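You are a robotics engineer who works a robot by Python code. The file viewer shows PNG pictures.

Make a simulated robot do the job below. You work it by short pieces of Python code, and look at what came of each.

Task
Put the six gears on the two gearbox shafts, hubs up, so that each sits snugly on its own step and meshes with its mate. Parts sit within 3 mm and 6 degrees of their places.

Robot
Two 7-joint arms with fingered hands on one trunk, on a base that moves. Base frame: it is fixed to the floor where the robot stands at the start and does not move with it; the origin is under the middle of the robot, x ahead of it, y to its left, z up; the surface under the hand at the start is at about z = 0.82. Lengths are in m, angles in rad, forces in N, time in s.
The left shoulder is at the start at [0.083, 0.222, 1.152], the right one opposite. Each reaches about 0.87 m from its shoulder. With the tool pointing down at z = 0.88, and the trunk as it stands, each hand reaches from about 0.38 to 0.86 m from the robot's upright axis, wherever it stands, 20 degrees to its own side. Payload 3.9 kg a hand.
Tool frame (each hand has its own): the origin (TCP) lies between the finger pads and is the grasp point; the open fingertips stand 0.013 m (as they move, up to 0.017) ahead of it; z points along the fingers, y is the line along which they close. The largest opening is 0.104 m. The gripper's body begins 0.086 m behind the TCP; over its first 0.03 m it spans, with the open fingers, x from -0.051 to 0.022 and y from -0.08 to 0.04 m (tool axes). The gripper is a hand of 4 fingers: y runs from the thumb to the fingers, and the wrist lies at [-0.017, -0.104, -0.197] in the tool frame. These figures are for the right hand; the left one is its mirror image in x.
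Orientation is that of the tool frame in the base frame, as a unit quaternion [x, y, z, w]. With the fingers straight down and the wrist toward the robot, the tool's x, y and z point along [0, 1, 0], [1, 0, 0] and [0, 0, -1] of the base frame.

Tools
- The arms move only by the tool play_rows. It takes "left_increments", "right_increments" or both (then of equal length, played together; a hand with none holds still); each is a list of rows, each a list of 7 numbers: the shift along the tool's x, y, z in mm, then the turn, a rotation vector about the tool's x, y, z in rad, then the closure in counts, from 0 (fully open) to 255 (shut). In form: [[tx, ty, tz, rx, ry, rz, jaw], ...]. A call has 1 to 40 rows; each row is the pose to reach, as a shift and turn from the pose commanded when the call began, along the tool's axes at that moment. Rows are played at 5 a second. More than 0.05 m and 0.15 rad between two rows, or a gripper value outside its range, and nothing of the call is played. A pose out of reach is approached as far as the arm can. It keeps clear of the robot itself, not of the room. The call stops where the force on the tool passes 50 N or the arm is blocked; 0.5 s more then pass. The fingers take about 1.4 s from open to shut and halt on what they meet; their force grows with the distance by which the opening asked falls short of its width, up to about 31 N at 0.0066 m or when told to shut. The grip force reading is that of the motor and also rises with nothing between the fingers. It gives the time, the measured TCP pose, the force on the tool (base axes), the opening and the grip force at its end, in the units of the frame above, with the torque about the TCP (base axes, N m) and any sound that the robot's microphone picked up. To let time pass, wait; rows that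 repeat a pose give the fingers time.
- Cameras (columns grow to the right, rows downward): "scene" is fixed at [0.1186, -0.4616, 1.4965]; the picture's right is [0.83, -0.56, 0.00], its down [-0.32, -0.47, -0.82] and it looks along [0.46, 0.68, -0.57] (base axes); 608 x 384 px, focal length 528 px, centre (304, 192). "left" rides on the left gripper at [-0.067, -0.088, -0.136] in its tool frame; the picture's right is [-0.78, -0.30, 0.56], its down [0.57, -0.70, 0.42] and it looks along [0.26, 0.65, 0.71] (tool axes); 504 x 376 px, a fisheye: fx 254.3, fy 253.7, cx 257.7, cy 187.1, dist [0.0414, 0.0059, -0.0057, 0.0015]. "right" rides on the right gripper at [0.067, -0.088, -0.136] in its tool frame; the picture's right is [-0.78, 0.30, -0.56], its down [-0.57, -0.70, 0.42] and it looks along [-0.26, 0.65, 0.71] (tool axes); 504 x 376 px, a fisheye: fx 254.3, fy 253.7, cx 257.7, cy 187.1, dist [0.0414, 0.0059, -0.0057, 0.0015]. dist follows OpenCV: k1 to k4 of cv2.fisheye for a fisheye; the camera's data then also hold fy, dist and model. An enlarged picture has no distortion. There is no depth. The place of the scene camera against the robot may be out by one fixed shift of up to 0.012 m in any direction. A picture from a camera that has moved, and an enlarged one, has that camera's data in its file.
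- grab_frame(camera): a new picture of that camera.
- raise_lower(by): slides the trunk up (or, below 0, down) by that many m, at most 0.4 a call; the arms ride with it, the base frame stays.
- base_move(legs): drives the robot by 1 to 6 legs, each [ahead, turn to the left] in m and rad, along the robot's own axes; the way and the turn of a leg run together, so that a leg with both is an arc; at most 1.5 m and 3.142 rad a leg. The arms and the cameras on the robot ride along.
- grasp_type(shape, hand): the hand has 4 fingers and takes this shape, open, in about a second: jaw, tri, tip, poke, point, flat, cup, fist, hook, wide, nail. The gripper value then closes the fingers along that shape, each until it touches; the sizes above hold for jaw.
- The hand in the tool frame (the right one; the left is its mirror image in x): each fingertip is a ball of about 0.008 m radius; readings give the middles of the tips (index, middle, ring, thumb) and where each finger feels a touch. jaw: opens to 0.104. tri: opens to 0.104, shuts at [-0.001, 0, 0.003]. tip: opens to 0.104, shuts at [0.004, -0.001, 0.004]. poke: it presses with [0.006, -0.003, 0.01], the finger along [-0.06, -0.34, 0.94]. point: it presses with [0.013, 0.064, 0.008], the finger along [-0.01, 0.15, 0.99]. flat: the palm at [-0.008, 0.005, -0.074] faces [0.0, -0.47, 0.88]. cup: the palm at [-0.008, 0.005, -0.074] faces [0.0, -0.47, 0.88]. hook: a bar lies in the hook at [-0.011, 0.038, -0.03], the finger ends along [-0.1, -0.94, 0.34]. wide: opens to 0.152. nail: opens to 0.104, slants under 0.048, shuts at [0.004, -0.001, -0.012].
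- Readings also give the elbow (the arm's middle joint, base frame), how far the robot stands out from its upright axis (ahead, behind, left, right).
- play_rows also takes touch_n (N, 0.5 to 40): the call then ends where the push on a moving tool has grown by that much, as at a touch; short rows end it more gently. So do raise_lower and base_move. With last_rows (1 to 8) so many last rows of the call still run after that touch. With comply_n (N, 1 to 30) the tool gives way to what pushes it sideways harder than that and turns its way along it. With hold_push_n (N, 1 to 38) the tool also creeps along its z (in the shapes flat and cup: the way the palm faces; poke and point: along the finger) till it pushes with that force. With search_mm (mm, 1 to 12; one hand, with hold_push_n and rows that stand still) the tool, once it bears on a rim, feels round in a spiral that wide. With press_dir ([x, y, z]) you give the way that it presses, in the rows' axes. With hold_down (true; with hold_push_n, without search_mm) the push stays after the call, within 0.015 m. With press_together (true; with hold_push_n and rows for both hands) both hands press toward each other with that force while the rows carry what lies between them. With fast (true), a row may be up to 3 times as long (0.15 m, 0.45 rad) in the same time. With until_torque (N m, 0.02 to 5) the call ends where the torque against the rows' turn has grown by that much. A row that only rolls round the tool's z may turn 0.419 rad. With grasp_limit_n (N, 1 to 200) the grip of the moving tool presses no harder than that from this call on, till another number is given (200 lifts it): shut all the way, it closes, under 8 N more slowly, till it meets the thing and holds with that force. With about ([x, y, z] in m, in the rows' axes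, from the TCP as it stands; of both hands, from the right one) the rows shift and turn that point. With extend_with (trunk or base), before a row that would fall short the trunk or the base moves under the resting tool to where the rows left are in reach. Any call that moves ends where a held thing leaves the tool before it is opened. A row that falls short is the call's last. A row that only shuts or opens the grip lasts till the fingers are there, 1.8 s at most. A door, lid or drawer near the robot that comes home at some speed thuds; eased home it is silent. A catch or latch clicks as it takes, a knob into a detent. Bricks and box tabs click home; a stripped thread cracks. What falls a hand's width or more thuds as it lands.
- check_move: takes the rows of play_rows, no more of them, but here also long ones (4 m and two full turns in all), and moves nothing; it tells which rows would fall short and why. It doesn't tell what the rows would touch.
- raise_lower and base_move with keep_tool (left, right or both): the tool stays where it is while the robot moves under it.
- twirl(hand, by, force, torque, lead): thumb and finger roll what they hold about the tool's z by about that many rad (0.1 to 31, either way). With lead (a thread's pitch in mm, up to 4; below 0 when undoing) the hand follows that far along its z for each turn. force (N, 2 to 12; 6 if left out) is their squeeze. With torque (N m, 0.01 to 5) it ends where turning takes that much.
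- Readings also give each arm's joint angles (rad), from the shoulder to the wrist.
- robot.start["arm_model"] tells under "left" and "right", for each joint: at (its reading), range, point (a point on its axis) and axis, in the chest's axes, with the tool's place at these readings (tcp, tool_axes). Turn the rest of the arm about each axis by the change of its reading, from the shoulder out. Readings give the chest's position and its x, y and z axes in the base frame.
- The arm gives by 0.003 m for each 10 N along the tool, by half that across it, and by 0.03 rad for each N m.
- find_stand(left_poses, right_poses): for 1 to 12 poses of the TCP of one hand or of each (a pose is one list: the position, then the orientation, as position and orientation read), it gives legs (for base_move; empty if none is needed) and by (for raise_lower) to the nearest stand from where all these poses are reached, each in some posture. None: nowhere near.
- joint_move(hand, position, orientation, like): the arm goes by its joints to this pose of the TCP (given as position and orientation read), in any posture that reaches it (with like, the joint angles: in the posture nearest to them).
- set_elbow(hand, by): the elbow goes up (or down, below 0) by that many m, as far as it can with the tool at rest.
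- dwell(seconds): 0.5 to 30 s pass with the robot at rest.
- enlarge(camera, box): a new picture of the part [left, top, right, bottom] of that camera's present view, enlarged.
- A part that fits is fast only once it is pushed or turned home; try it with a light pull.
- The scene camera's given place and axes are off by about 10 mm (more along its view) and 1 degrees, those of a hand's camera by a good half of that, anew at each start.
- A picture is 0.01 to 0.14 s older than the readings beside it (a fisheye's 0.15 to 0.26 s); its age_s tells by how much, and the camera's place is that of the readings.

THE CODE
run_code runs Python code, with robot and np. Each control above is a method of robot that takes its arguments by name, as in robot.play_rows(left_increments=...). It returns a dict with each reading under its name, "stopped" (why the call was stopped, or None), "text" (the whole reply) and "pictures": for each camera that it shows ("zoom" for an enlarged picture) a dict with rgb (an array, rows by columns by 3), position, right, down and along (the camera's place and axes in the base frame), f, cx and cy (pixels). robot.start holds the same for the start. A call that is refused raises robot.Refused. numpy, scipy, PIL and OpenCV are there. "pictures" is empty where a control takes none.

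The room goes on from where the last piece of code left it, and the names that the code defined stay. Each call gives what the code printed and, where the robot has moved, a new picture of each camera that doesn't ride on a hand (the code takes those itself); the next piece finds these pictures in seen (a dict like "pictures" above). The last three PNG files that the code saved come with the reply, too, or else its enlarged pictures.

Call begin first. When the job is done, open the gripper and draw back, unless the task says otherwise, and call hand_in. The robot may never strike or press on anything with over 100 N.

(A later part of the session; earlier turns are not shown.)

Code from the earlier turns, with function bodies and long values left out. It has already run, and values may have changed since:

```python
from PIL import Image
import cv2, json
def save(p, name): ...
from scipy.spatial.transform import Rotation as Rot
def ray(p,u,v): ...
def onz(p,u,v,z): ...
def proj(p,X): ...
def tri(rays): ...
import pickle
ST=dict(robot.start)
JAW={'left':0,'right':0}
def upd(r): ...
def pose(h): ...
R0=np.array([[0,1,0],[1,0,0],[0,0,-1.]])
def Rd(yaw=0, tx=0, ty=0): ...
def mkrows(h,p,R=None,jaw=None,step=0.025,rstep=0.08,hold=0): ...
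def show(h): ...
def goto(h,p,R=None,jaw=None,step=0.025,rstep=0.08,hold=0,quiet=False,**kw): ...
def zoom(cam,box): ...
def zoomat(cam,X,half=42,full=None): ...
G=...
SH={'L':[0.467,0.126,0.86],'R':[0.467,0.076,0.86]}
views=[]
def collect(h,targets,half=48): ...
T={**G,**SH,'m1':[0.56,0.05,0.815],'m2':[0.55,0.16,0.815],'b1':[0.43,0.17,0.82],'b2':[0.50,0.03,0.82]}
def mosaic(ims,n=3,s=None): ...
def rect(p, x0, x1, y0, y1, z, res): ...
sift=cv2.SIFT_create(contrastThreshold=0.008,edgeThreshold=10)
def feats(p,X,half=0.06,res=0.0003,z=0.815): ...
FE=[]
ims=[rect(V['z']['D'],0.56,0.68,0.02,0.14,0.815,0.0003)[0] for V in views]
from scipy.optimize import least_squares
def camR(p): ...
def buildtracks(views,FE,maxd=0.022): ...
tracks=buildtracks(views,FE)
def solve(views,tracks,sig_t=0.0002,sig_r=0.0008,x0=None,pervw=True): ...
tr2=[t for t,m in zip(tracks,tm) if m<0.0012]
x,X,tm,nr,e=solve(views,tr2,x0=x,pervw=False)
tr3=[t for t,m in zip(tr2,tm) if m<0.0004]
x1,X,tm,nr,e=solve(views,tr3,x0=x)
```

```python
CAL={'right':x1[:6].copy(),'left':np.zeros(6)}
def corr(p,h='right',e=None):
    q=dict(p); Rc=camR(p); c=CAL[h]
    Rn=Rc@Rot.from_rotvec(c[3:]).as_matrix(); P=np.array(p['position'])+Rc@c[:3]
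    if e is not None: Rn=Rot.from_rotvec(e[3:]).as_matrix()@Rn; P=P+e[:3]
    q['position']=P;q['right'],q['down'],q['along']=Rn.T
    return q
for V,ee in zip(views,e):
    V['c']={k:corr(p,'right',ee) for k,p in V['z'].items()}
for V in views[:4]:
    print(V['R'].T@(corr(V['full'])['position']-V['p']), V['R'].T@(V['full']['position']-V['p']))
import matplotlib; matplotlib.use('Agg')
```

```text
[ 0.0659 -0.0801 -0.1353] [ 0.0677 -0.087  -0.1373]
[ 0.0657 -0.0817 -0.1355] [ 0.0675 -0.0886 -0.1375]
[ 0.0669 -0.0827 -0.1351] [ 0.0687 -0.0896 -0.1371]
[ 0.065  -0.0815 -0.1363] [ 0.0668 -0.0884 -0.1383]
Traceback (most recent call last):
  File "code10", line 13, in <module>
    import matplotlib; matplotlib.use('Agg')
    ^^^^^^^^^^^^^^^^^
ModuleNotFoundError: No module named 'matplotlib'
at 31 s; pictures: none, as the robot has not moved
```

```python
for lo,hi in [(0.81,0.8225),(0.8225,0.829),(0.829,0.836),(0.836,0.847),(0.847,0.92)]:
    m=(X[:,2]>lo)&(X[:,2]<=hi); print(lo,hi); print(X[m][:22].round(4).tolist())
def avg(k,c,z,half=0.042,res=0.00015,vs=None):
    acc=[]
    for i,V in enumerate(views):
        if k in V.get('c',{}) and (vs is None or i in vs):
            im,m,_=rect(V['c'][k],c[0]-half,c[0]+half,c[1]-half,c[1]+half,z,res)
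            a=im.astype(np.float32); a[~m]=np.nan; acc.append(a)
    import warnings
    with warnings.catch_warnings():
        warnings.simplefilter('ignore')
        return np.nan_to_num(np.nanmedian(acc,0)).astype(np.uint8)
Image.fromarray(mosaic([avg(k,G[k],0.832) for k in G])).save('a.png')
```

```text
0.81 0.8225
[[0.5497, 0.0237, 0.8208], [0.572, 0.0742, 0.8222], [0.573, 0.0595, 0.8213], [0.5729, 0.041, 0.8213], [0.5576, 0.0332, 0.8202], [0.5732, 0.0313, 0.8216], [0.5601, 0.0933, 0.8194], [0.5737, 0.1881, 0.8216], [0.555, 0.1532, 0.8198], [0.5738, 0.128, 0.8212], [0.5678, 0.1294, 0.8198], [0.5398, 0.1949, 0.8217], [0.5762, 0.1912, 0.8217], [0.5445, 0.1665, 0.8207], [0.5577, 0.1429, 0.8204], [0.5532, 0.1409, 0.8196], [0.5588, 0.1828, 0.8198], [0.5761, 0.1463, 0.8219], [0.5688, 0.1815, 0.8208], [0.5727, 0.1351, 0.8212], [0.4323, 0.2026, 0.8199], [0.4266, 0.2019, 0.8201]]
0.8225 0.829
[[0.6141, 0.0244, 0.8232], [0.5993, -0.0056, 0.8234], [0.6847, 0.0072, 0.824], [0.6918, 0.0377, 0.8246], [0.7111, 0.11, 0.825], [0.5304, 0.1506, 0.8271], [0.5985, 0.1822, 0.8241], [0.6083, 0.1006, 0.8282], [0.7263, 0.2286, 0.8262], [0.7022, 0.2082, 0.8261]]
0.829 0.836
[[0.6095, 0.0109, 0.8316], [0.7027, 0.002, 0.8319], [0.7087, 0.0011, 0.8315], [0.6926, 0.033, 0.8325], [0.6921, 0.0085, 0.8319], [0.6853, 0.0185, 0.8323], [0.5204, 0.1813, 0.8321], [0.7391, 0.0812, 0.8323], [0.7335, 0.0761, 0.833], [0.7395, 0.0749, 0.832], [0.7494, 0.1156, 0.8328], [0.7186, 0.108, 0.8319], [0.7136, 0.0902, 0.8326], [0.7293, 0.0825, 0.8343], [0.7235, 0.0814, 0.8329], [0.7429, 0.0774, 0.8331], [0.7329, 0.0761, 0.8336], [0.7329, 0.0751, 0.8322], [0.7351, 0.1168, 0.8334], [0.7229, 0.1151, 0.8322], [0.7233, 0.1151, 0.8318], [0.7549, 0.082, 0.832]]
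0.836 0.847
[[0.7112, 0.0184, 0.8412], [0.4378, 0.1101, 0.844], [0.4817, 0.1577, 0.8438], [0.445, 0.1535, 0.8461], [0.4884, 0.1488, 0.8444], [0.4992, 0.0966, 0.8441], [0.4881, 0.1525, 0.8441], [0.4897, 0.0993, 0.8441], [0.5033, 0.0904, 0.8443], [0.4424, 0.0991, 0.8441], [0.4773, 0.1572, 0.8443], [0.5019, 0.0741, 0.844], [0.7527, 0.1081, 0.8366], [0.4441, 0.0921, 0.8444], [0.5044, 0.0926, 0.8441], [0.5005, 0.0855, 0.8442], [0.5075, 0.0852, 0.8445], [0.4465, 0.0594, 0.8443], [0.4424, 0.0991, 0.8441], [0.434, 0.0736, 0.8443], [0.4796, 0.0495, 0.8442], [0.442, 0.0932, 0.844]]
0.847 0.92
[[0.5126, 0.1084, 0.8516], [0.4258, 0.1353, 0.8517], [0.4245, 0.1291, 0.8516], [0.496, 0.1684, 0.8512], [0.4509, 0.1687, 0.8514], [0.4961, 0.0282, 0.8515], [0.4996, 0.1579, 0.8518], [0.5127, 0.1085, 0.8515]]
at 31 s; pictures: a.png
```

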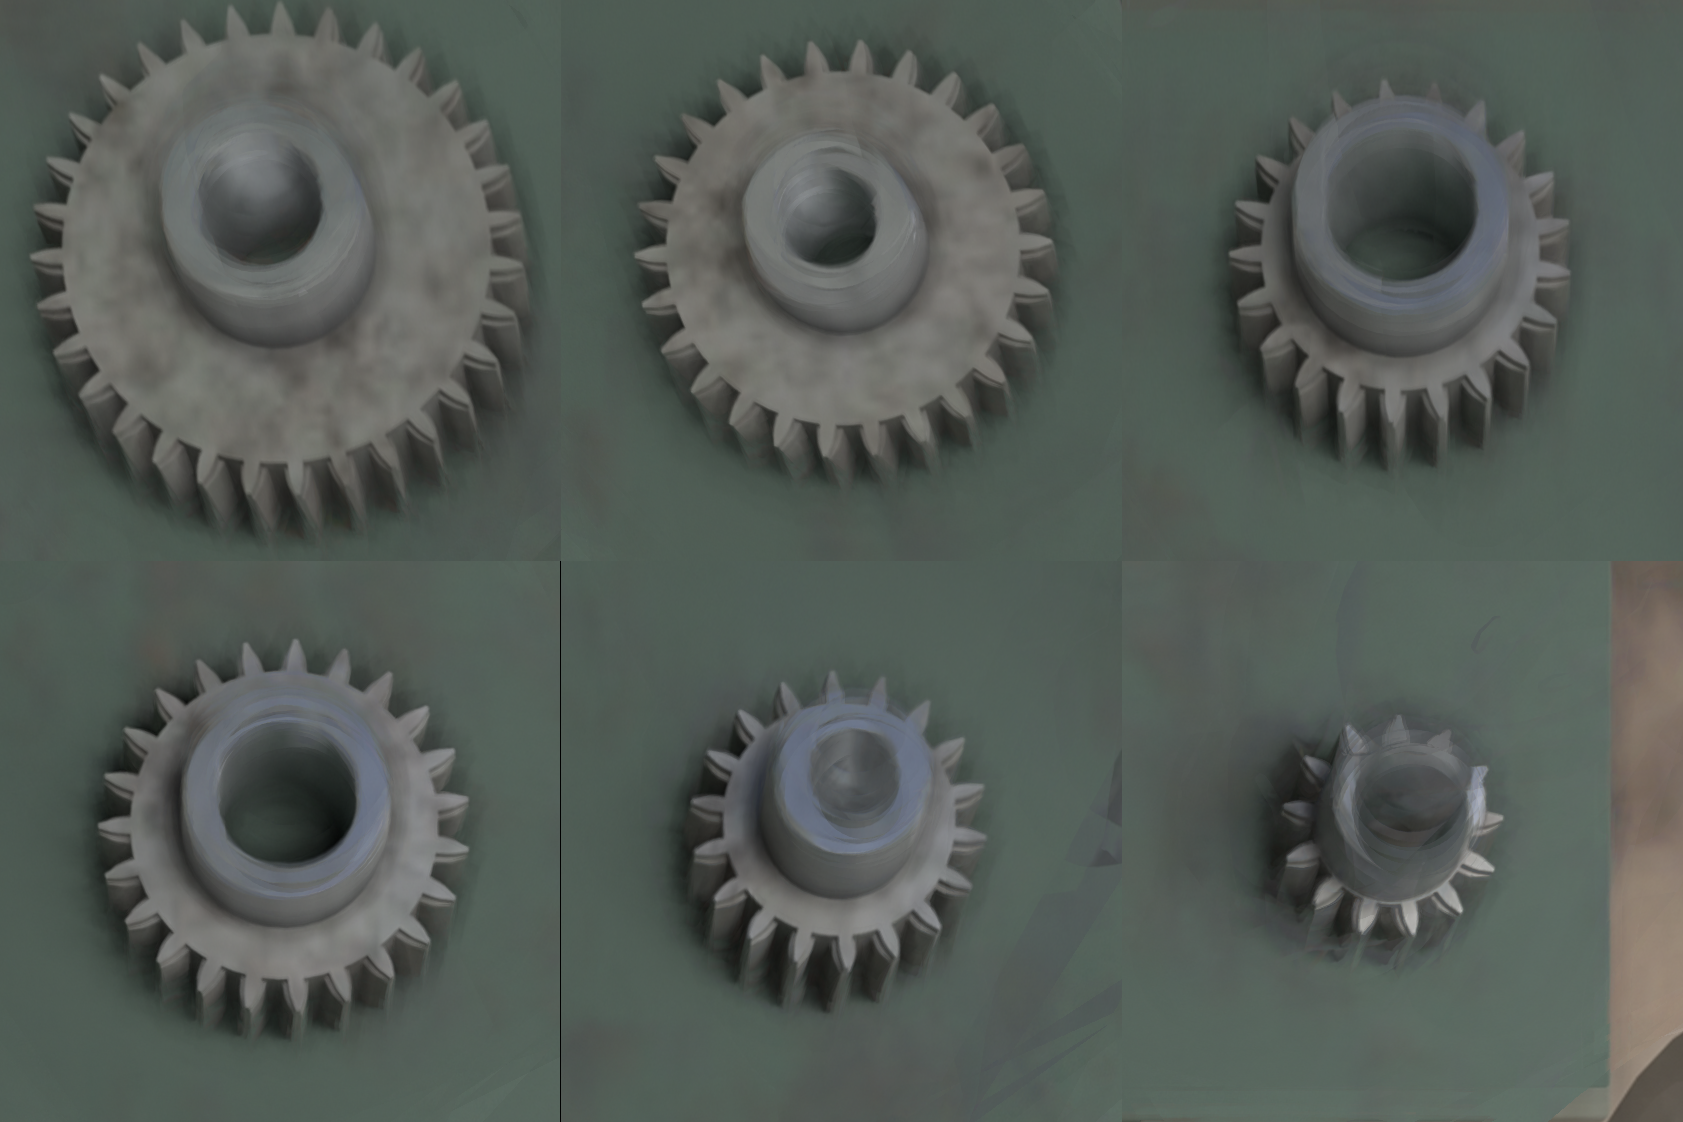

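```python
for V,ee in zip(views,e):
    c=corr(V['full']); c2=corr(V['full'],e=ee)
    print((V['R'].T@(c['position']-V['p'])*1000).round(2),(V['R'].T@(c2['position']-V['p'])*1000).round(2), (Rot.from_matrix(V['R'].T@camR(c)@(views[0]['R'].T@camR(corr(views[0]['full']))).T).as_rotvec()*1000).round(1),(Rot.from_matrix(V['R'].T@camR(c2)@(views[0]['R'].T@camR(corr(views[0]['full']))).T).as_rotvec()*1000).round(1))
G2={'A':[0.7328,0.1875],'B':[0.6316,0.1757],'C':[0.7334,0.0962],'D':[0.6265,0.0785],'E':[0.7052,0.0200],'F':[0.6168,-0.0036]}
Image.fromarray(mosaic([avg(k,G2[k],z,half=0.02,res=0.0001) for z in (0.839,0.841,0.843) for k in 'ADEF'],4)).save('a.png')
```

```text
[  65.91  -80.09 -135.26] [  66.03  -80.58 -135.35] [0. 0. 0.] [ 0.8  0.7 -0.4]
[  65.72  -81.69 -135.46] [  65.68  -81.94 -135.21] [-0.3  1.   0.1] [ 1.2  0.5 -0.1]
[  66.92  -82.69 -135.06] [  66.42  -82.63 -135.03] [-0.5  1.8 -0.6] [-0.7 -0.4  0.3]
[  64.99  -81.48 -136.26] [  65.27  -81.43 -136.04] [-0.5 -1.6  3.3] [-0.3 -0.7  1.5]
[  65.    -82.61 -134.47] [  65.13  -82.29 -134.53] [-1.8 -1.6  1.9] [-2.7 -1.1  1.4]
[  65.24  -79.43 -135.86] [  65.41  -79.71 -135.78] [1.4 1.3 0.1] [ 2.1  1.6 -0.4]
[  66.67  -82.18 -133.96] [  66.73  -81.75 -133.93] [-0.4 -1.8 -5.2] [-0.9 -1.3 -3.4]
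[  65.53  -81.47 -135.31] [  65.78  -81.66 -135.29] [0.7 1.3 0.5] [1.7 2.4 0.2]
[  65.12  -80.59 -135.05] [  65.27  -80.62 -135.32] [-1.   0.5  2. ] [-1.5  1.2  0.9]
[  66.65  -82.67 -133.87] [  66.1   -82.53 -134.09] [ 0.6  1.8 -0.9] [-1.  -0.2  1.5]
[  66.48  -81.97 -133.43] [  66.44  -82.01 -133.48] [-2.6 -0.8 -1.2] [-2.7 -0.4 -1.5]
[  66.23  -81.86 -135.57] [  66.19  -81.56 -135.5 ] [-1.3 -1.8  1.7] [-1.6 -2.2  1.5]
at 31 s; pictures: a.png
```

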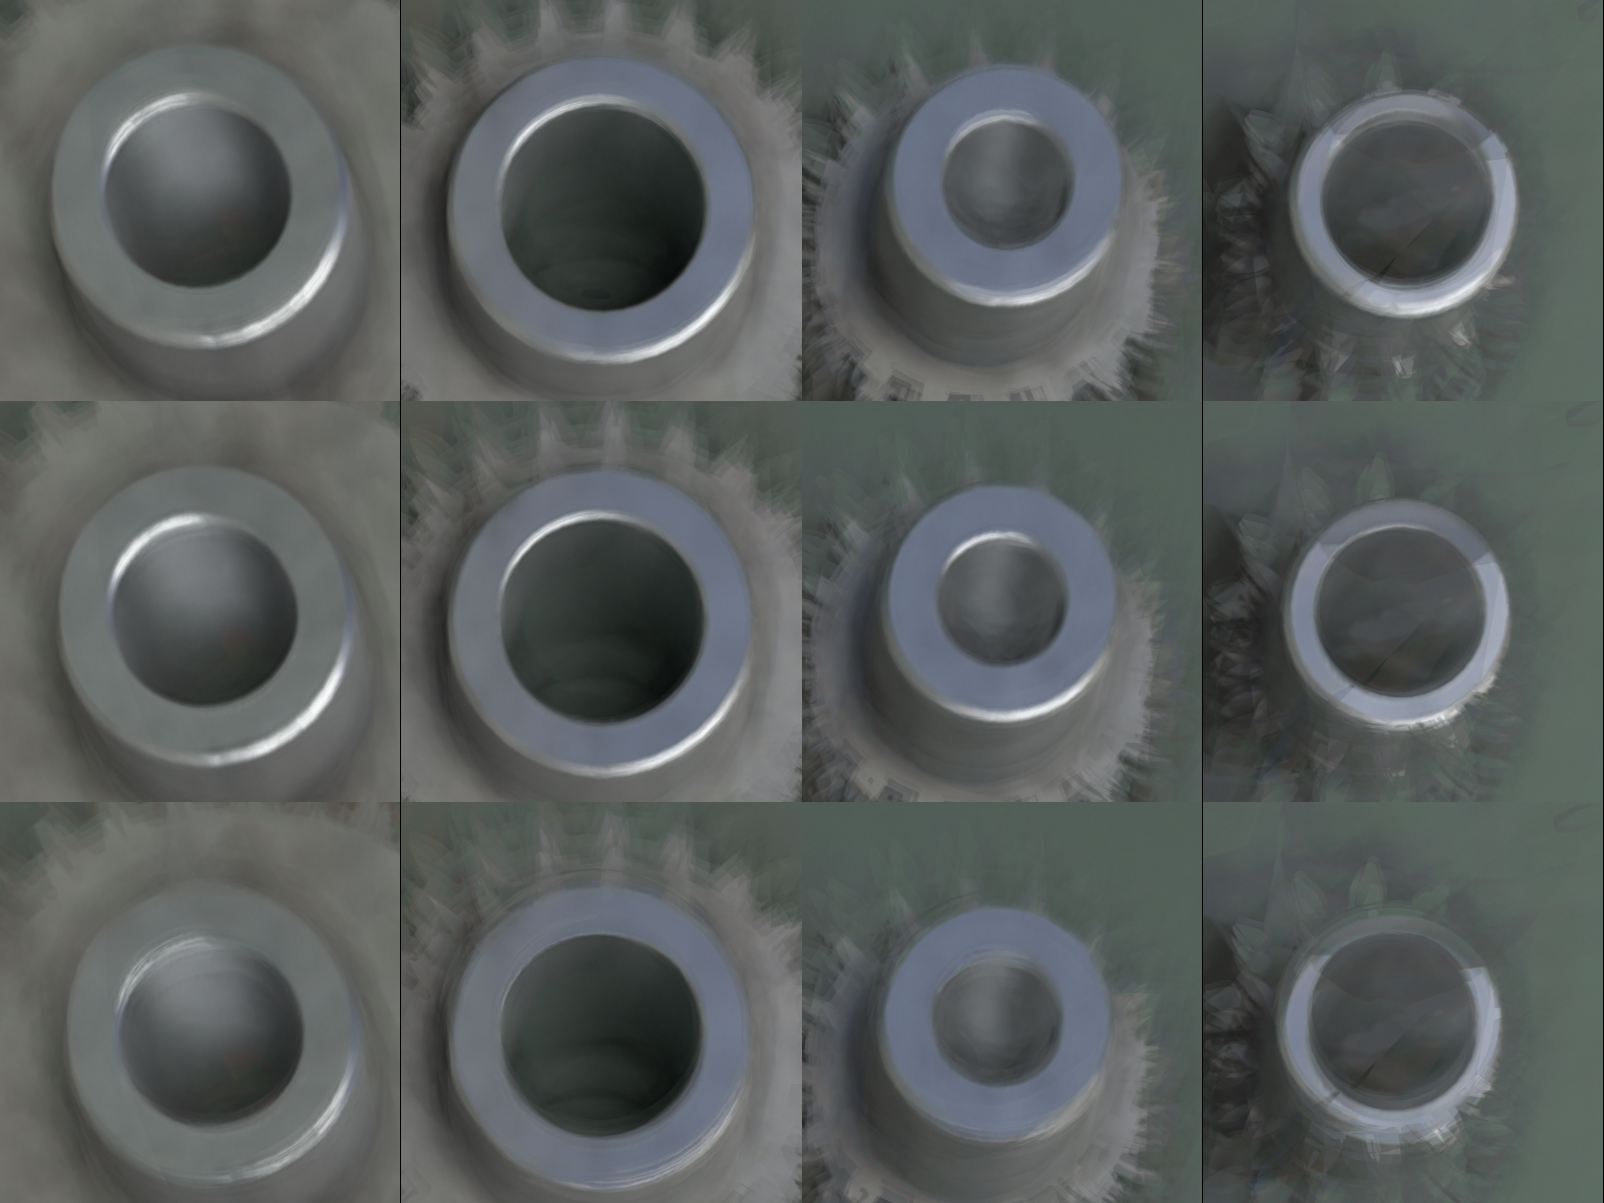

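```python
def grid(im,res,step=0.005,off=0):
    im=im.copy(); n=im.shape[0]; m=im.shape[1]
    for k in np.arange(-20,21):
        a=int(round(m/2+k*step/res)); b=int(round(n/2+k*step/res))
        if 0<=a<m: im[::6,a]=(255,255,0) if k else (255,0,0)
        if 0<=b<n: im[b,::6]=(255,255,0) if k else (255,0,0)
    return im
Image.fromarray(mosaic([grid(avg(k,G2[k],0.840,half=0.02,res=0.00008),0.00008) for k in 'ABCDEF'],3)).save('a.png')
def side(p,c,zc=0.875,hw=0.025,hh=0.04,res=0.00012):
    o=p['position']; n=np.array([c[0]-o[0],c[1]-o[1],0]); n/=np.linalg.norm(n); rgt=np.array([n[1],-n[0],0])
    a=np.arange(-hw,hw,res); b=np.arange(zc+hh,zc-hh,-res)
    A,B=np.meshgrid(a,b)
    P=np.array([c[0],c[1],0])+A.ravel()[:,None]*rgt+B.ravel()[:,None]*np.array([0,0,1.])
    uv=proj(p,P).reshape(*A.shape,2).astype(np.float32)
    return cv2.remap(p['rgb'],uv[...,0]-0.5,uv[...,1]-0.5,cv2.INTER_CUBIC)
Image.fromarray(mosaic([views[i]['c'][k]['rgb'] for k in 'LR' for i in (4,5,10)],3)).save('b.png')
Image.fromarray(mosaic([avg(k,SH[k],z,half=0.02,res=0.0001) for k in 'LR' for z in (0.904,0.908,0.912,0.916)],4)).save('c.png')
```

```text
at 31 s; pictures: a.png, b.png, c.png
```

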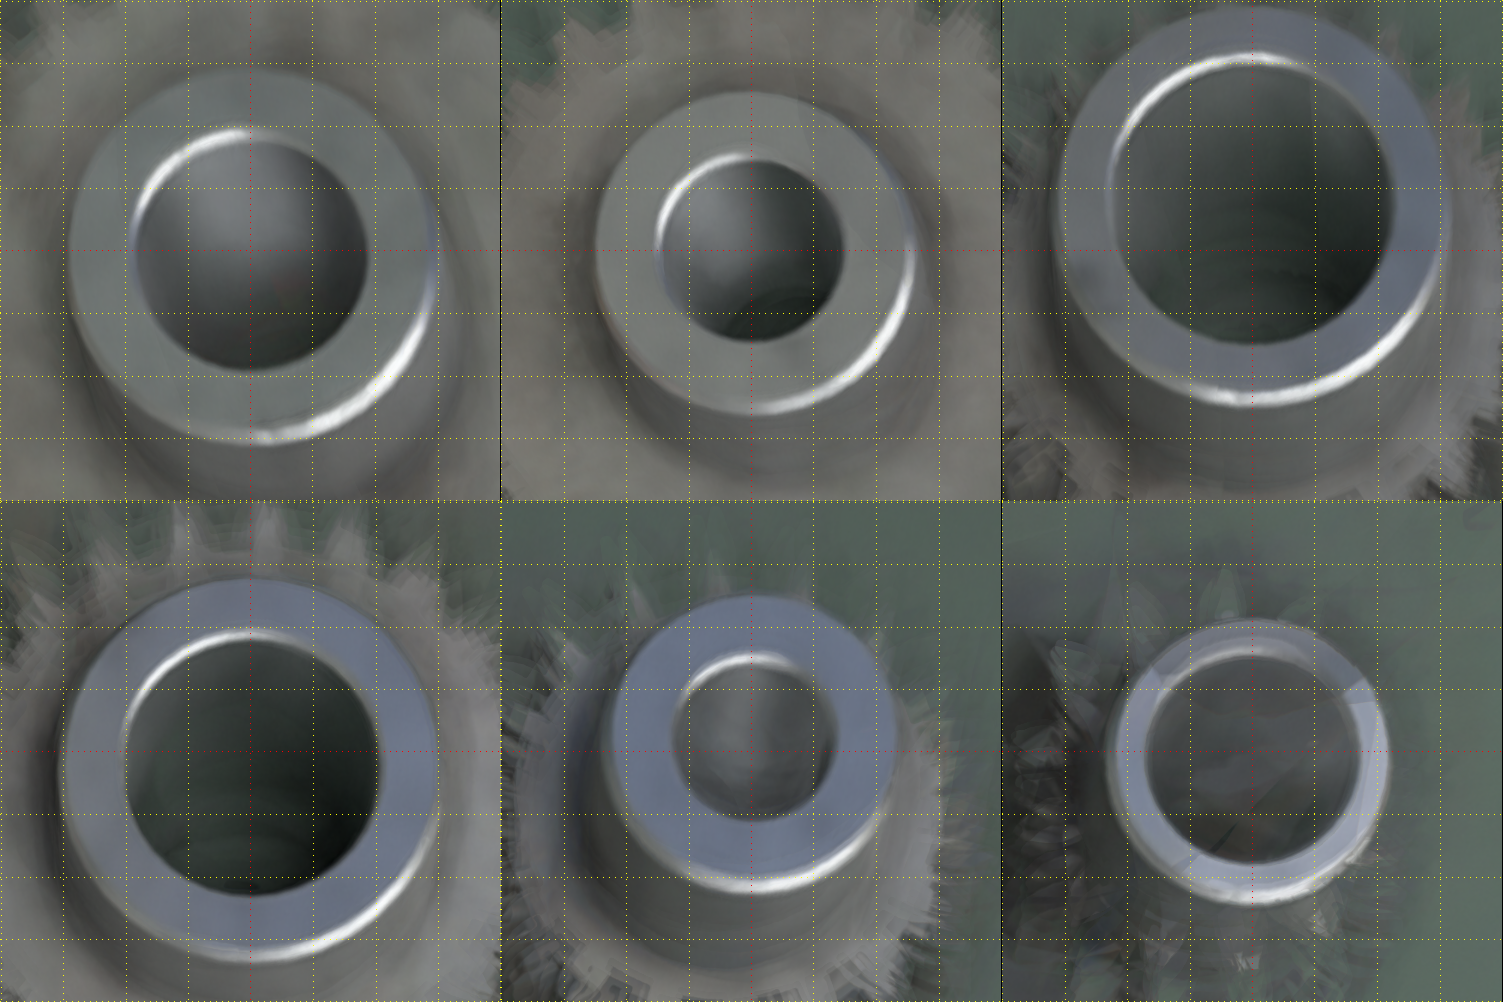

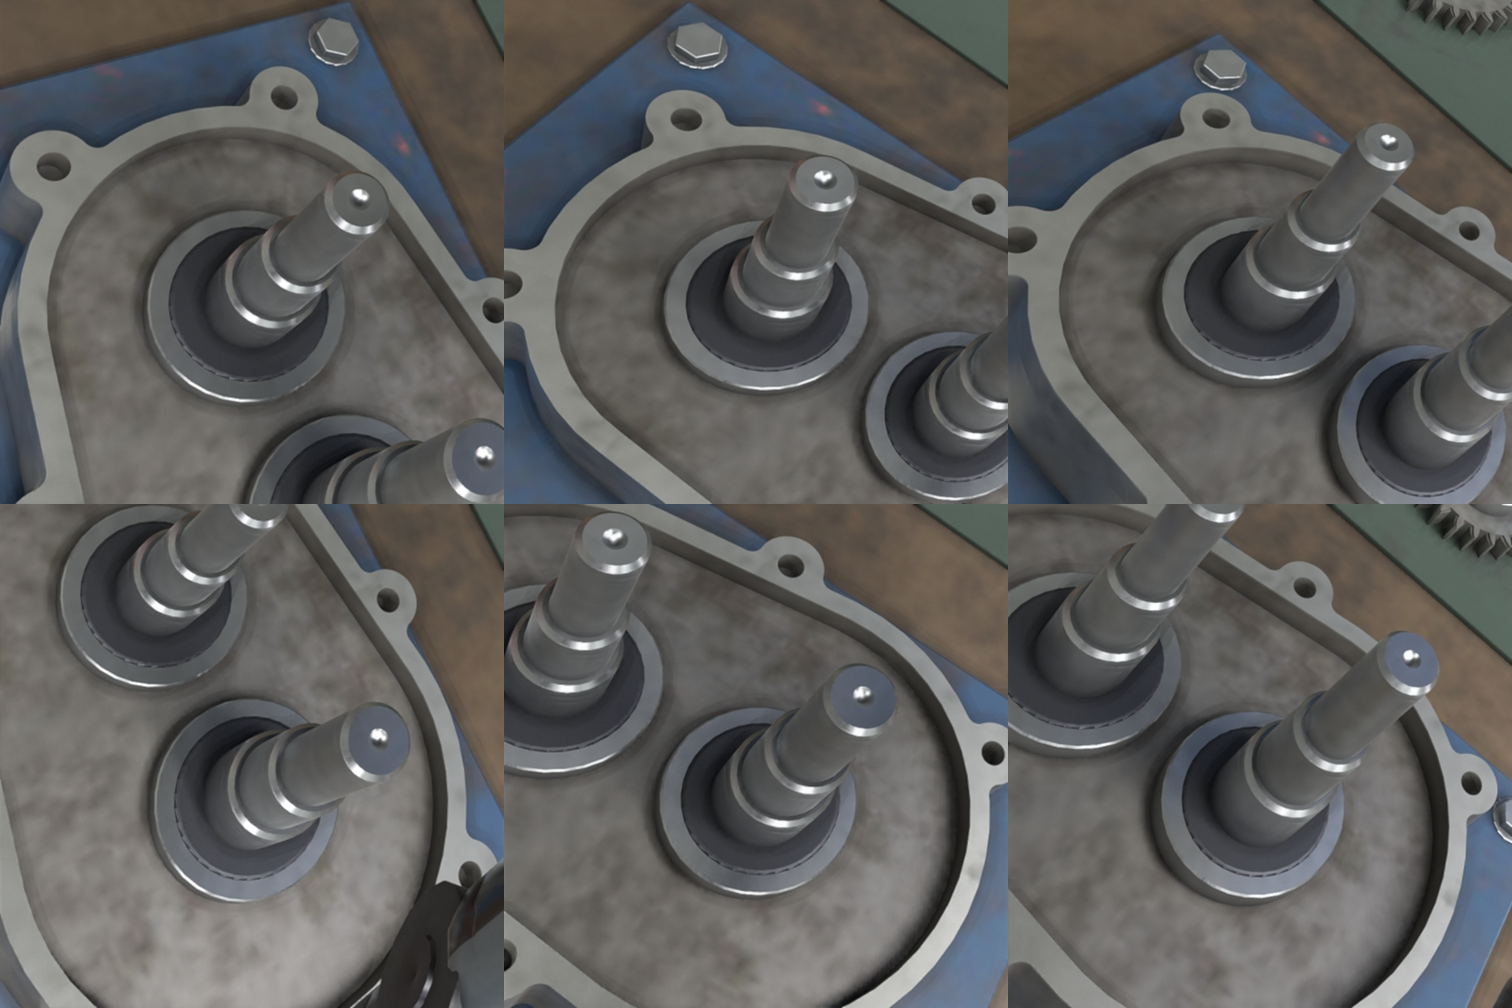

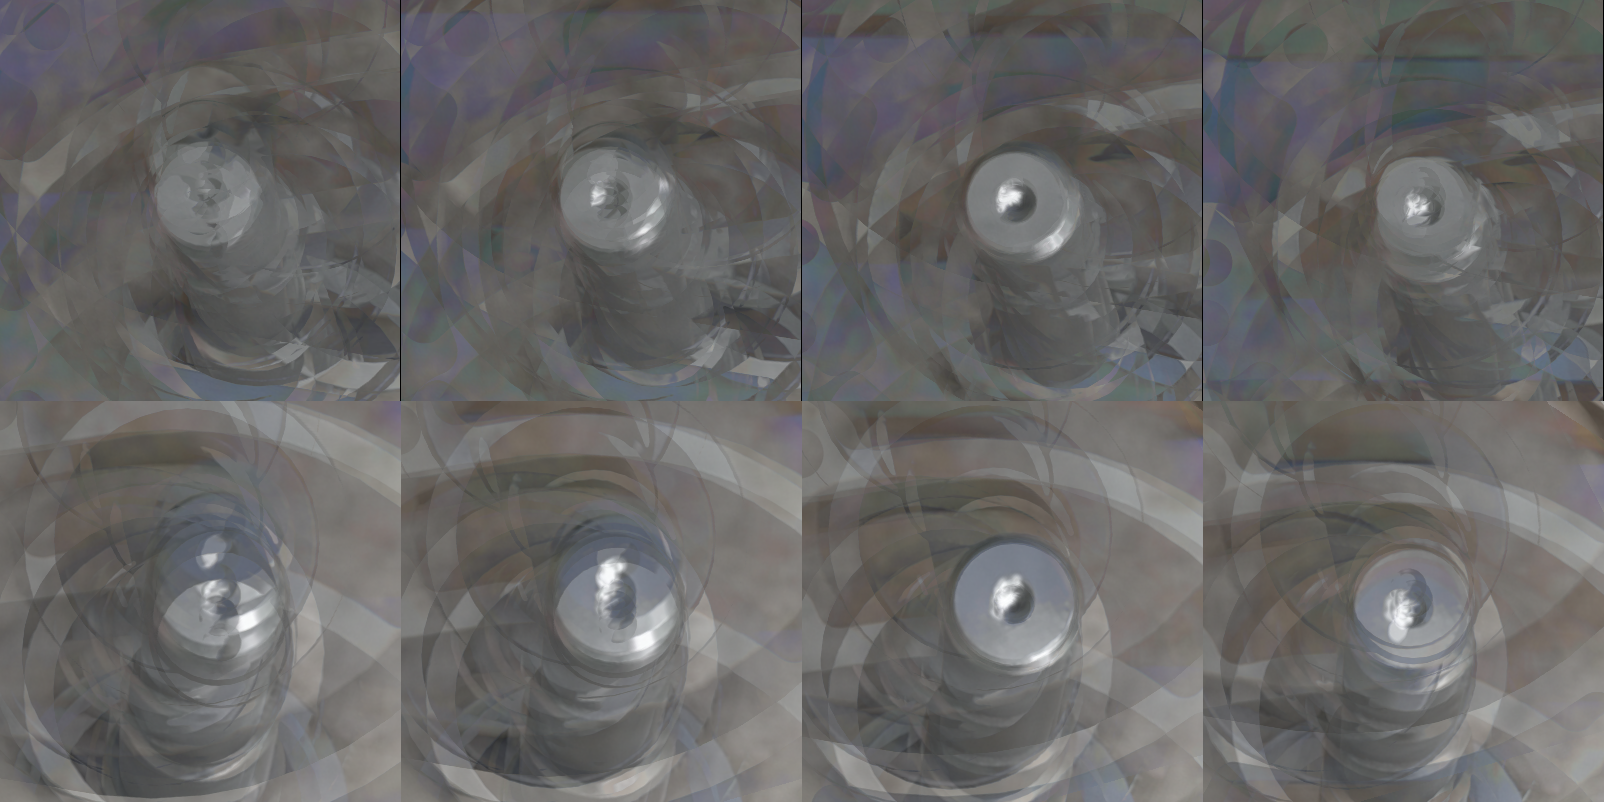

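```python
def circ(c,z,r,n=90):
    a=np.linspace(0,2*np.pi,n,endpoint=False); return np.stack([c[0]+r*np.cos(a),c[1]+r*np.sin(a),np.full(n,z)],1)
def overlay(p,items,s=2):
    im=cv2.resize(p['rgb'],None,fx=s,fy=s,interpolation=cv2.INTER_CUBIC)
    for P,col in items:
        for u,v in proj(p,P)*s:
            if 0<=u<im.shape[1] and 0<=v<im.shape[0]: im[int(v):int(v)+2,int(u):int(u)+2]=col
    return im
SHc={'L':np.array([0.4670,0.1246]),'R':np.array([0.4670,0.0746])}
Dia={'L':[0.020,0.016,0.012],'R':[0.022,0.018,0.014]}
ims=[]
for k in 'LR':
    for i in (4,10):
        ims.append(grid(side(views[i]['c'][k],SHc[k],zc=0.88,hw=0.025,hh=0.045,res=0.0001),0.0001))
Image.fromarray(mosaic(ims,4)).save('a.png')
ims=[]
for k in 'LR':
    for i in (4,10):
        c=SHc[k];d=Dia[k]
        it=[(circ(c,0.848,d[0]/2,40),(255,0,0)),(circ(c,0.867,d[0]/2,40),(255,0,0)),(circ(c,0.886,d[1]/2,40),(0,255,0)),(circ(c,0.911,d[2]/2,40),(255,255,0)),(circ(c,0.848,0.021,60),(0,255,255))]
        ims.append(overlay(views[i]['c'][k],it)[100:900,200:1000])
Image.fromarray(mosaic(ims,2)).save('b.png')
```

```text
at 31 s; pictures: a.png, b.png
```

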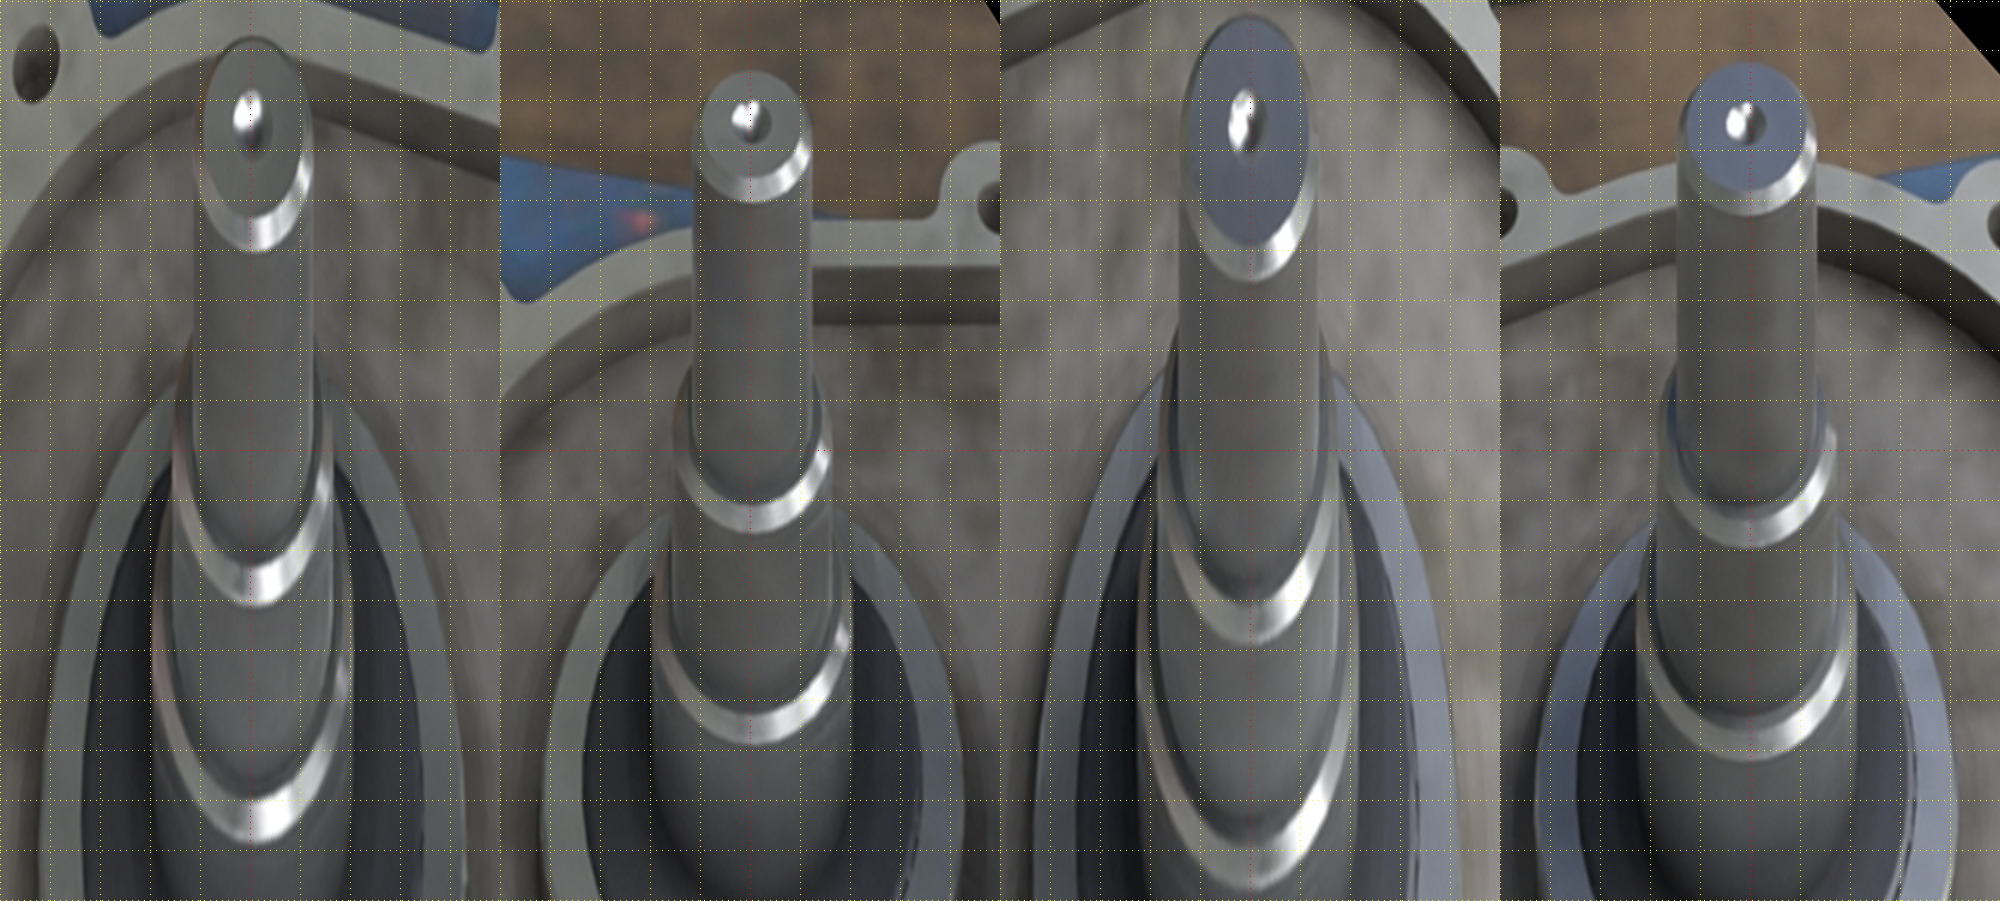

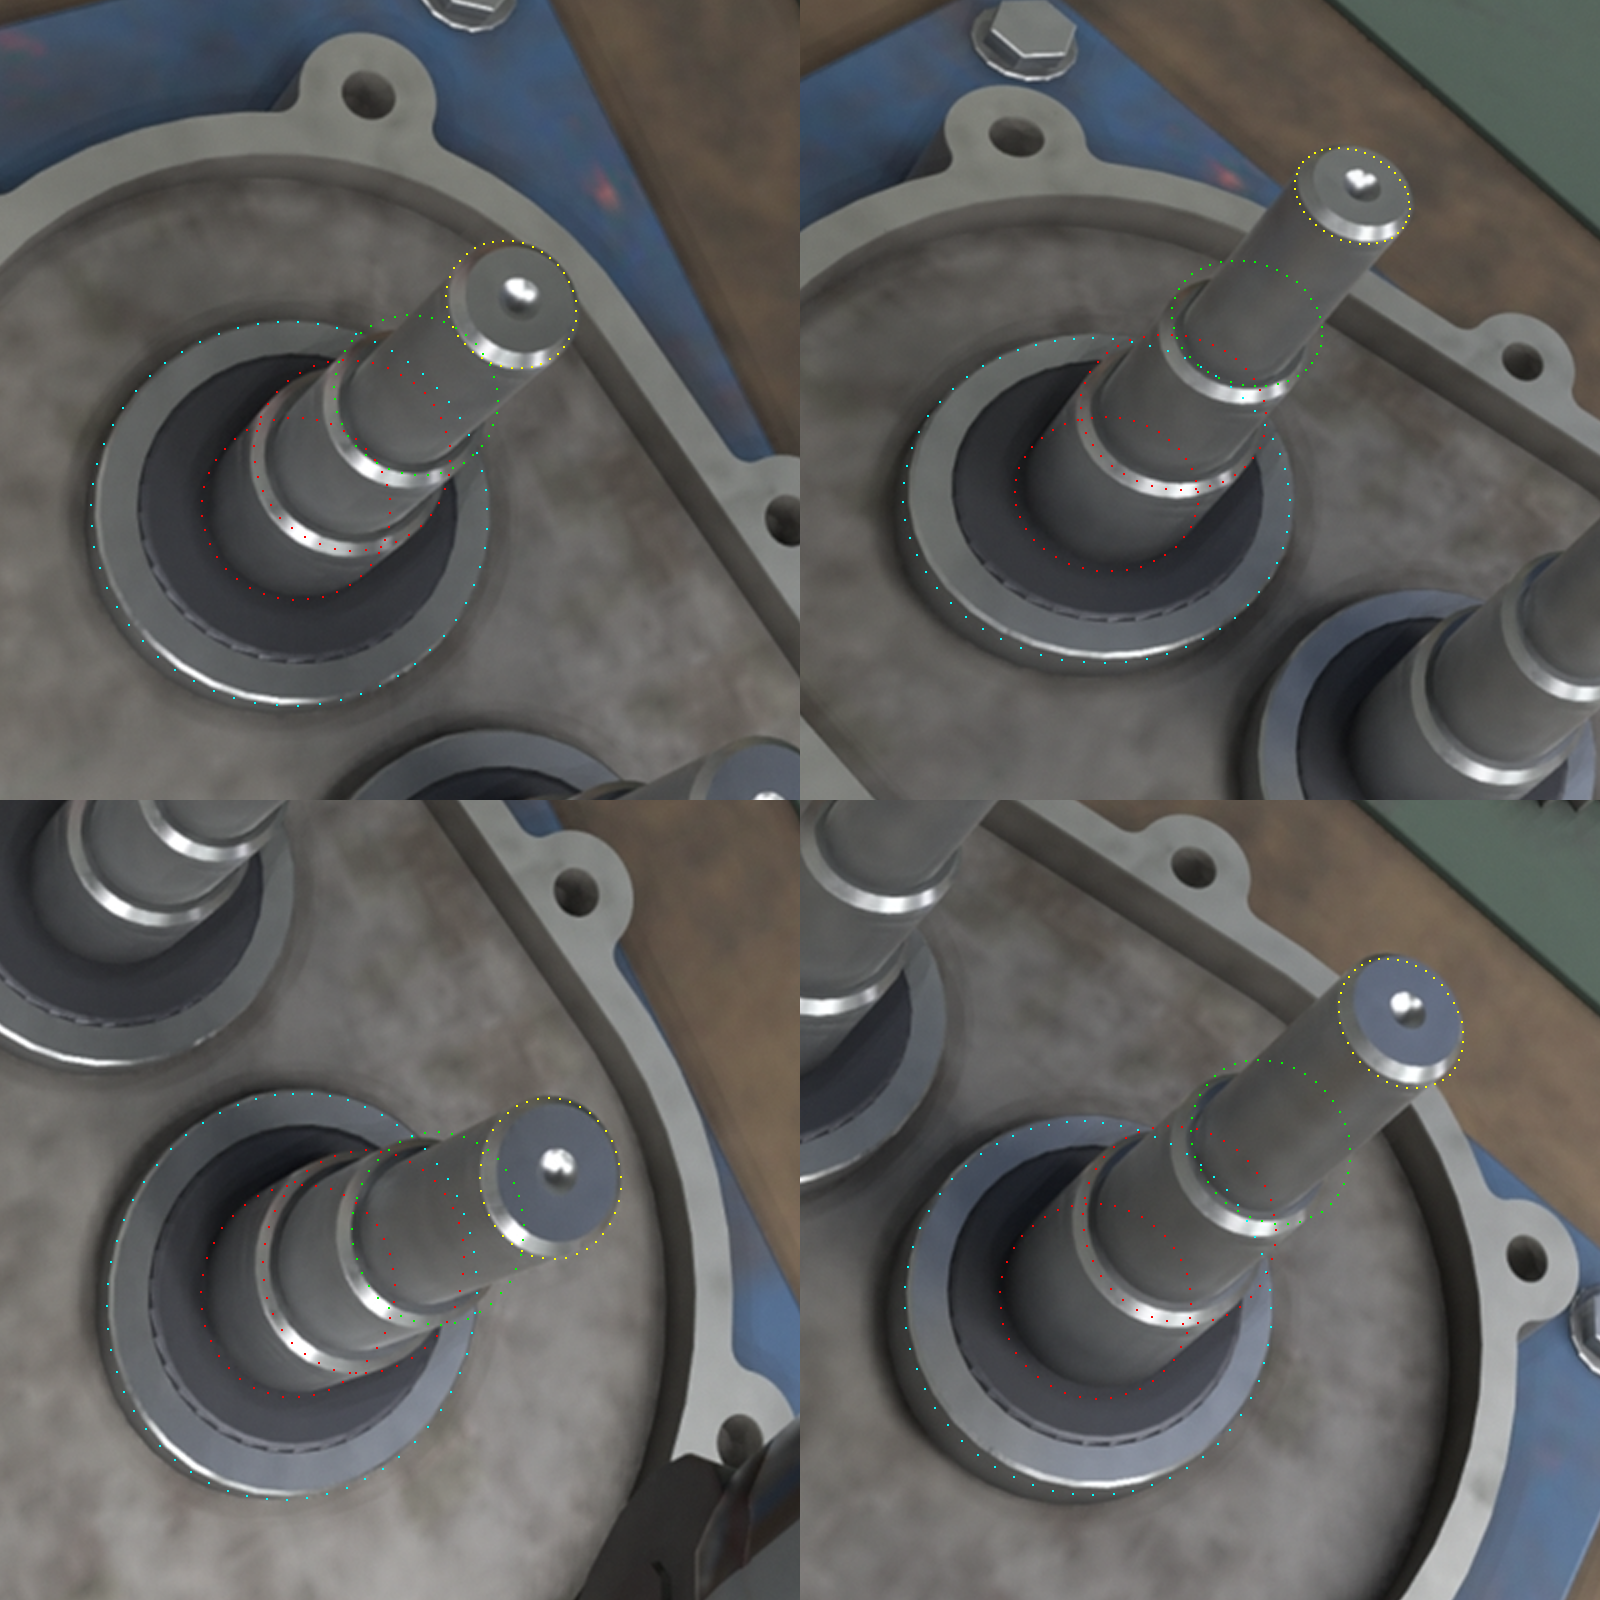

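```python
TC={'right':np.mean([V['R'].T@(corr(V['full'],e=ee)['position']-V['p']) for V,ee in zip(views,e)],0)}
RC={'right':Rot.from_matrix([V['R'].T@camR(corr(V['full'],e=ee)) for V,ee in zip(views,e)]).mean().as_matrix()}
print(TC,RC)
def tpose(h,full=None):
    if full is None: full=robot.grab_frame(camera=h)['pictures'][h]
    c=corr(full,h); R=camR(c)@RC[h].T; return c['position']-R@TC[h],R
G2={'A':[0.7324,0.1874],'B':[0.6314,0.1754],'C':[0.7372,0.0962],'D':[0.6252,0.0783],'E':[0.7062,0.0197],'F':[0.6162,-0.0036]}
def polar(im,res,r,n=1440):
    a=np.arange(n)*2*np.pi/n; H=im.shape[0]/2
    g=im.astype(np.float32)
    # angle measured from base +x toward +y
    return cv2.remap(g,(H-np.outer(r,np.sin(a))/res).astype(np.float32),(H-np.outer(r,np.cos(a))/res).astype(np.float32),cv2.INTER_LINEAR)
RO={'A':0.0372,'B':0.031,'C':0.0255,'D':0.028,'E':0.0225,'F':0.0168}
for k in G2:
    im=avg(k,G2[k],0.832); P=polar(im,0.00015,np.linspace(RO[k]-0.004,RO[k]-0.0015,6)).mean(2).mean(0)
    Ff=np.fft.rfft(P); n=8+np.abs(Ff[8:50]).argmax(); print(k,n,np.degrees(-np.angle(Ff[n])/n))
goto('right',[0.58,0.04,0.98],Rd(0))
upd(robot.grasp_type(shape='tri',hand='right')); print(ST['right_fingertips'],ST['right_grip_width'])
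ims=[]
for j in (40,80,120,160,200):
    upd(robot.play_rows(right_increments=[[0,0,0,0,0,0,j]]*2)); JAW['right']=j
    print(j,ST['right_fingertips'],ST['right_grip_width'],ST['right_position'],tpose('right')[0])
    ims.append(robot.grab_frame(camera='right')['pictures']['right']['rgb'])
Image.fromarray(mosaic(ims)).save('a.png')
```

```text
{'right': array([ 0.0659, -0.0816, -0.135 ])} {'right': array([[-0.7822, -0.571 , -0.2493],
       [ 0.2959, -0.6926,  0.6578],
       [-0.5482,  0.4408,  0.7107]])}
A 31 -0.7358768696732721
B 26 -4.876209703053838
C 21 5.596196456010127
D 23 -3.510353451572064
E 18 2.8763950987102693
F 13 -3.3756263368874566
right p [0.5798 0.0399 0.9797] err rot [ 0.    0.49 -0.16] F [-0.3, 0.2, -0.4] T [0.01, 0.03, 0.01] w 0.1039 gf 0.0 stop None t 32.5
[[0.012, 0.0594, 0.0035], [-0.0112, 0.0602, 0.0037], [-0.0297, -0.0065, -0.0509], [0.0005, -0.0605, 0.001]] 0.104
40 [[0.0111, 0.0507, 0.0041], [-0.0111, 0.0509, 0.0037], [-0.0302, -0.0071, -0.0536], [-0.0003, -0.0518, 0.003]] 0.0869 [0.58, 0.0399, 0.9797] [0.5792 0.0419 0.9786]
80 [[0.0118, 0.0437, 0.0042], [-0.0109, 0.0443, 0.0036], [-0.0302, -0.0071, -0.0536], [0.0004, -0.0447, 0.0029]] 0.0722 [0.5799, 0.0399, 0.9797] [0.5792 0.0419 0.9786]
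120 [[0.0095, 0.0352, 0.0044], [-0.011, 0.0347, 0.003], [-0.0302, -0.0071, -0.0536], [0.0005, -0.0361, 0.003]] 0.0539 [0.5799, 0.0399, 0.9797] [0.5792 0.0419 0.9786]
160 [[0.0088, 0.0266, 0.0044], [-0.0107, 0.0278, 0.0041], [-0.0302, -0.0071, -0.0536], [0.0, -0.0279, 0.0032]] 0.0398 [0.5799, 0.0399, 0.9797] [0.5792 0.0419 0.9786]
200 [[0.0079, 0.019, 0.0045], [-0.0114, 0.0188, 0.004], [-0.0302, -0.0071, -0.0536], [-0.0008, -0.0188, 0.0037]] 0.0201 [0.5799, 0.0399, 0.9797] [0.5792 0.0419 0.9786]
at 40 s; pictures: scene, a.png
```

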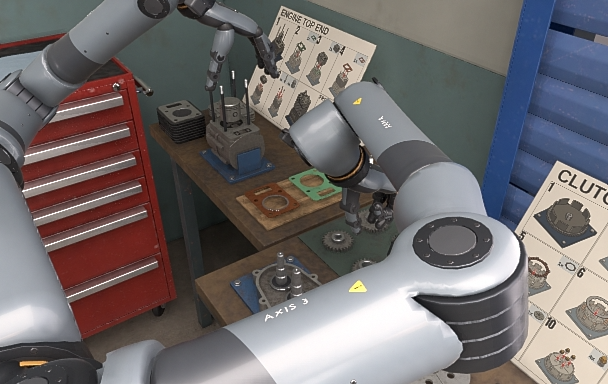

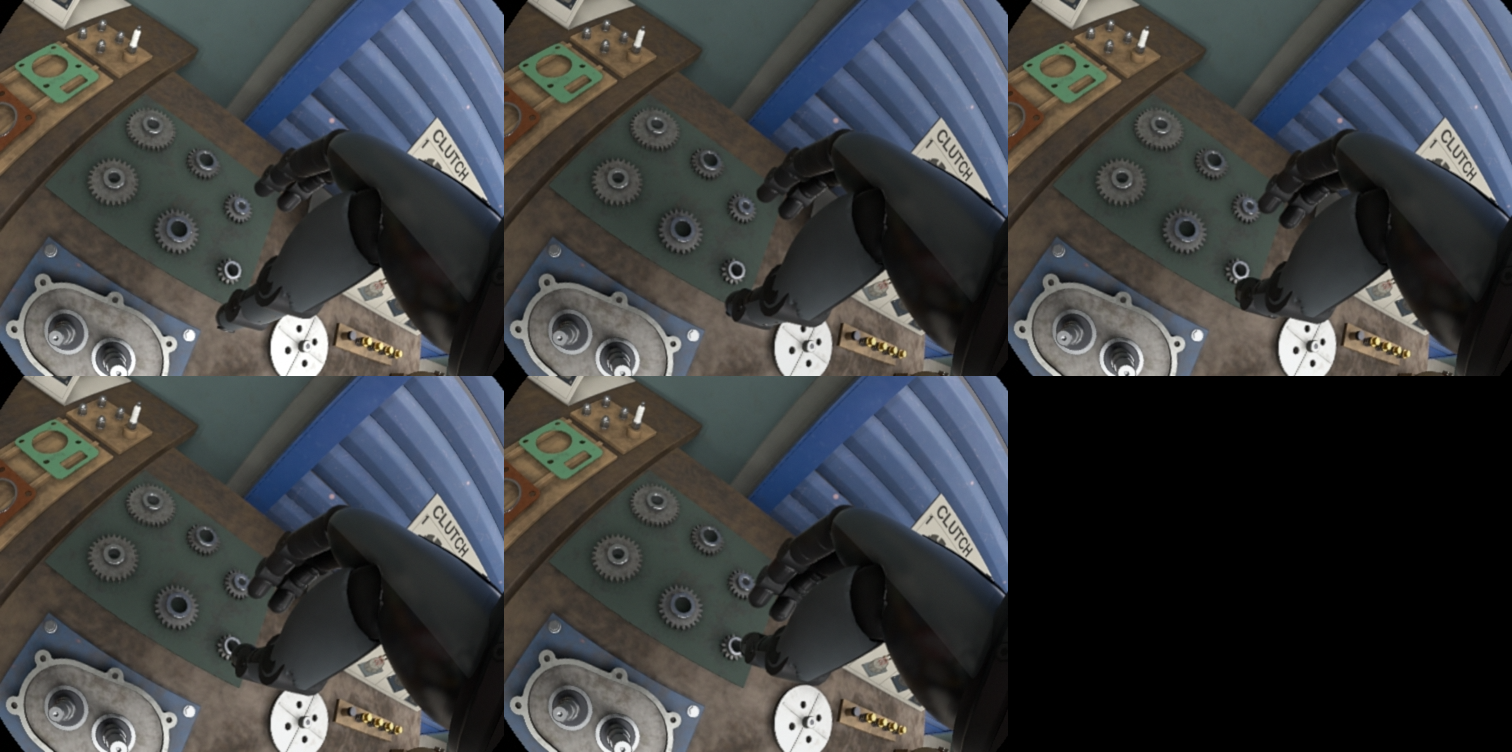

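```python
NT={'A':31,'B':26,'C':21,'D':23,'E':18,'F':13}
BORE={'A':0.0186,'B':0.0146,'C':0.0226,'D':0.0206,'E':0.0126,'F':0.0166}
HUB={'A':0.0295,'B':0.0255,'C':0.0318,'D':0.0303,'E':0.0232,'F':0.0228}
def tshow(h):
    p,R=tpose(h)
    print(h,'true p',p,'rot',np.degrees(Rot.from_matrix(R@R0.T).as_rotvec()).round(2),'F',ST[h+'_wrist_force'],'T',ST[h+'_ft_torque'],'w',ST[h+'_grip_width'],'gf',ST[h+'_grasp_force'],'stop',ST['stopped'],'t',ST['clock'])
    return p,R
def rel(h,d,rv=(0,0,0),jaw=None,step=0.02,rstep=0.08,hold=0,quiet=False,Rc=None,**kw):
    # d, rv in base axes
    if Rc is None: Rc=tpose(h)[1]
    if jaw is None: jaw=JAW[h]
    d=Rc.T@np.array(d,float); rv=Rc.T@np.array(rv,float)
    n=int(max(1,np.ceil(np.linalg.norm(d)/step-1e-6),np.ceil(np.linalg.norm(rv)/rstep-1e-6))); n=min(n,40-hold)
    rows=[[*(d*1000*(i+1)/n),*(rv*(i+1)/n),jaw] for i in range(n)]; rows+=[rows[-1]]*hold
    rows=[[float(x) for x in r] for r in rows]
    JAW[h]=jaw
    r=upd(robot.play_rows(**{h+'_increments':rows},**kw))
    if not quiet: tshow(h)
    return r
def mv(h,p,R=None,**kw):
    p0,Rc=tpose(h)
    rv=np.zeros(3) if R is None else Rot.from_matrix(R@Rc.T).as_rotvec()
    return rel(h,np.array(p)-p0,rv,Rc=Rc,**kw)
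def snap(h,X,halfm=0.04):
    full=robot.grab_frame(camera=h)['pictures'][h]
    c=corr(full,h); u,v=proj(c,X)[0]; dist=np.linalg.norm(np.array(X)-c['position'])
    hw=float(np.clip(254*halfm/dist,32,150))
    uu=np.clip(u,hw,504-hw);vv=np.clip(v,hw,376-hw)
    return corr(zoom(h,[uu-hw,vv-hw,uu+hw,vv+hw]),h)
def top(p,c,z,half=0.04,res=0.0001,g=True):
    im=rect(p,c[0]-half,c[0]+half,c[1]-half,c[1]+half,z,res)[0]
    return grid(im,res) if g else im
c=G2['C']
mv('right',[c[0],c[1]+0.0007,0.90],Rd(0),jaw=80)
mv('right',[c[0],c[1]+0.0007,0.86],Rd(0),step=0.01,hold=2)
mv('right',[c[0],c[1]+0.0007,0.86],Rd(0),step=0.01,hold=2)
p=snap('right',[*c,0.835],0.05)
save(p,'a.png')
Image.fromarray(mosaic([top(p,c,0.832),top(p,c,0.840)],2)).save('b.png')
```

```text
right true p [0.7374 0.0931 0.9025] rot [ 0.01 -0.09 -0.11] F [-0.8, 0.6, 0.8] T [0.01, 0.01, -0.01] w 0.0728 gf 0.1 stop None t 42.5
right true p [0.7364 0.0988 0.8596] rot [ 0.   -0.14 -0.07] F [-0.3, 0.8, -0.1] T [0.0, 0.01, -0.01] w 0.0728 gf 0.1 stop None t 44.1
right true p [0.7394 0.0981 0.8602] rot [-0.09 -0.17 -0.01] F [0.3, -0.4, 0.1] T [-0.01, -0.01, 0.02] w 0.0728 gf 0.0 stop None t 44.7
at 45 s; pictures: scene, a.png, b.png
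```

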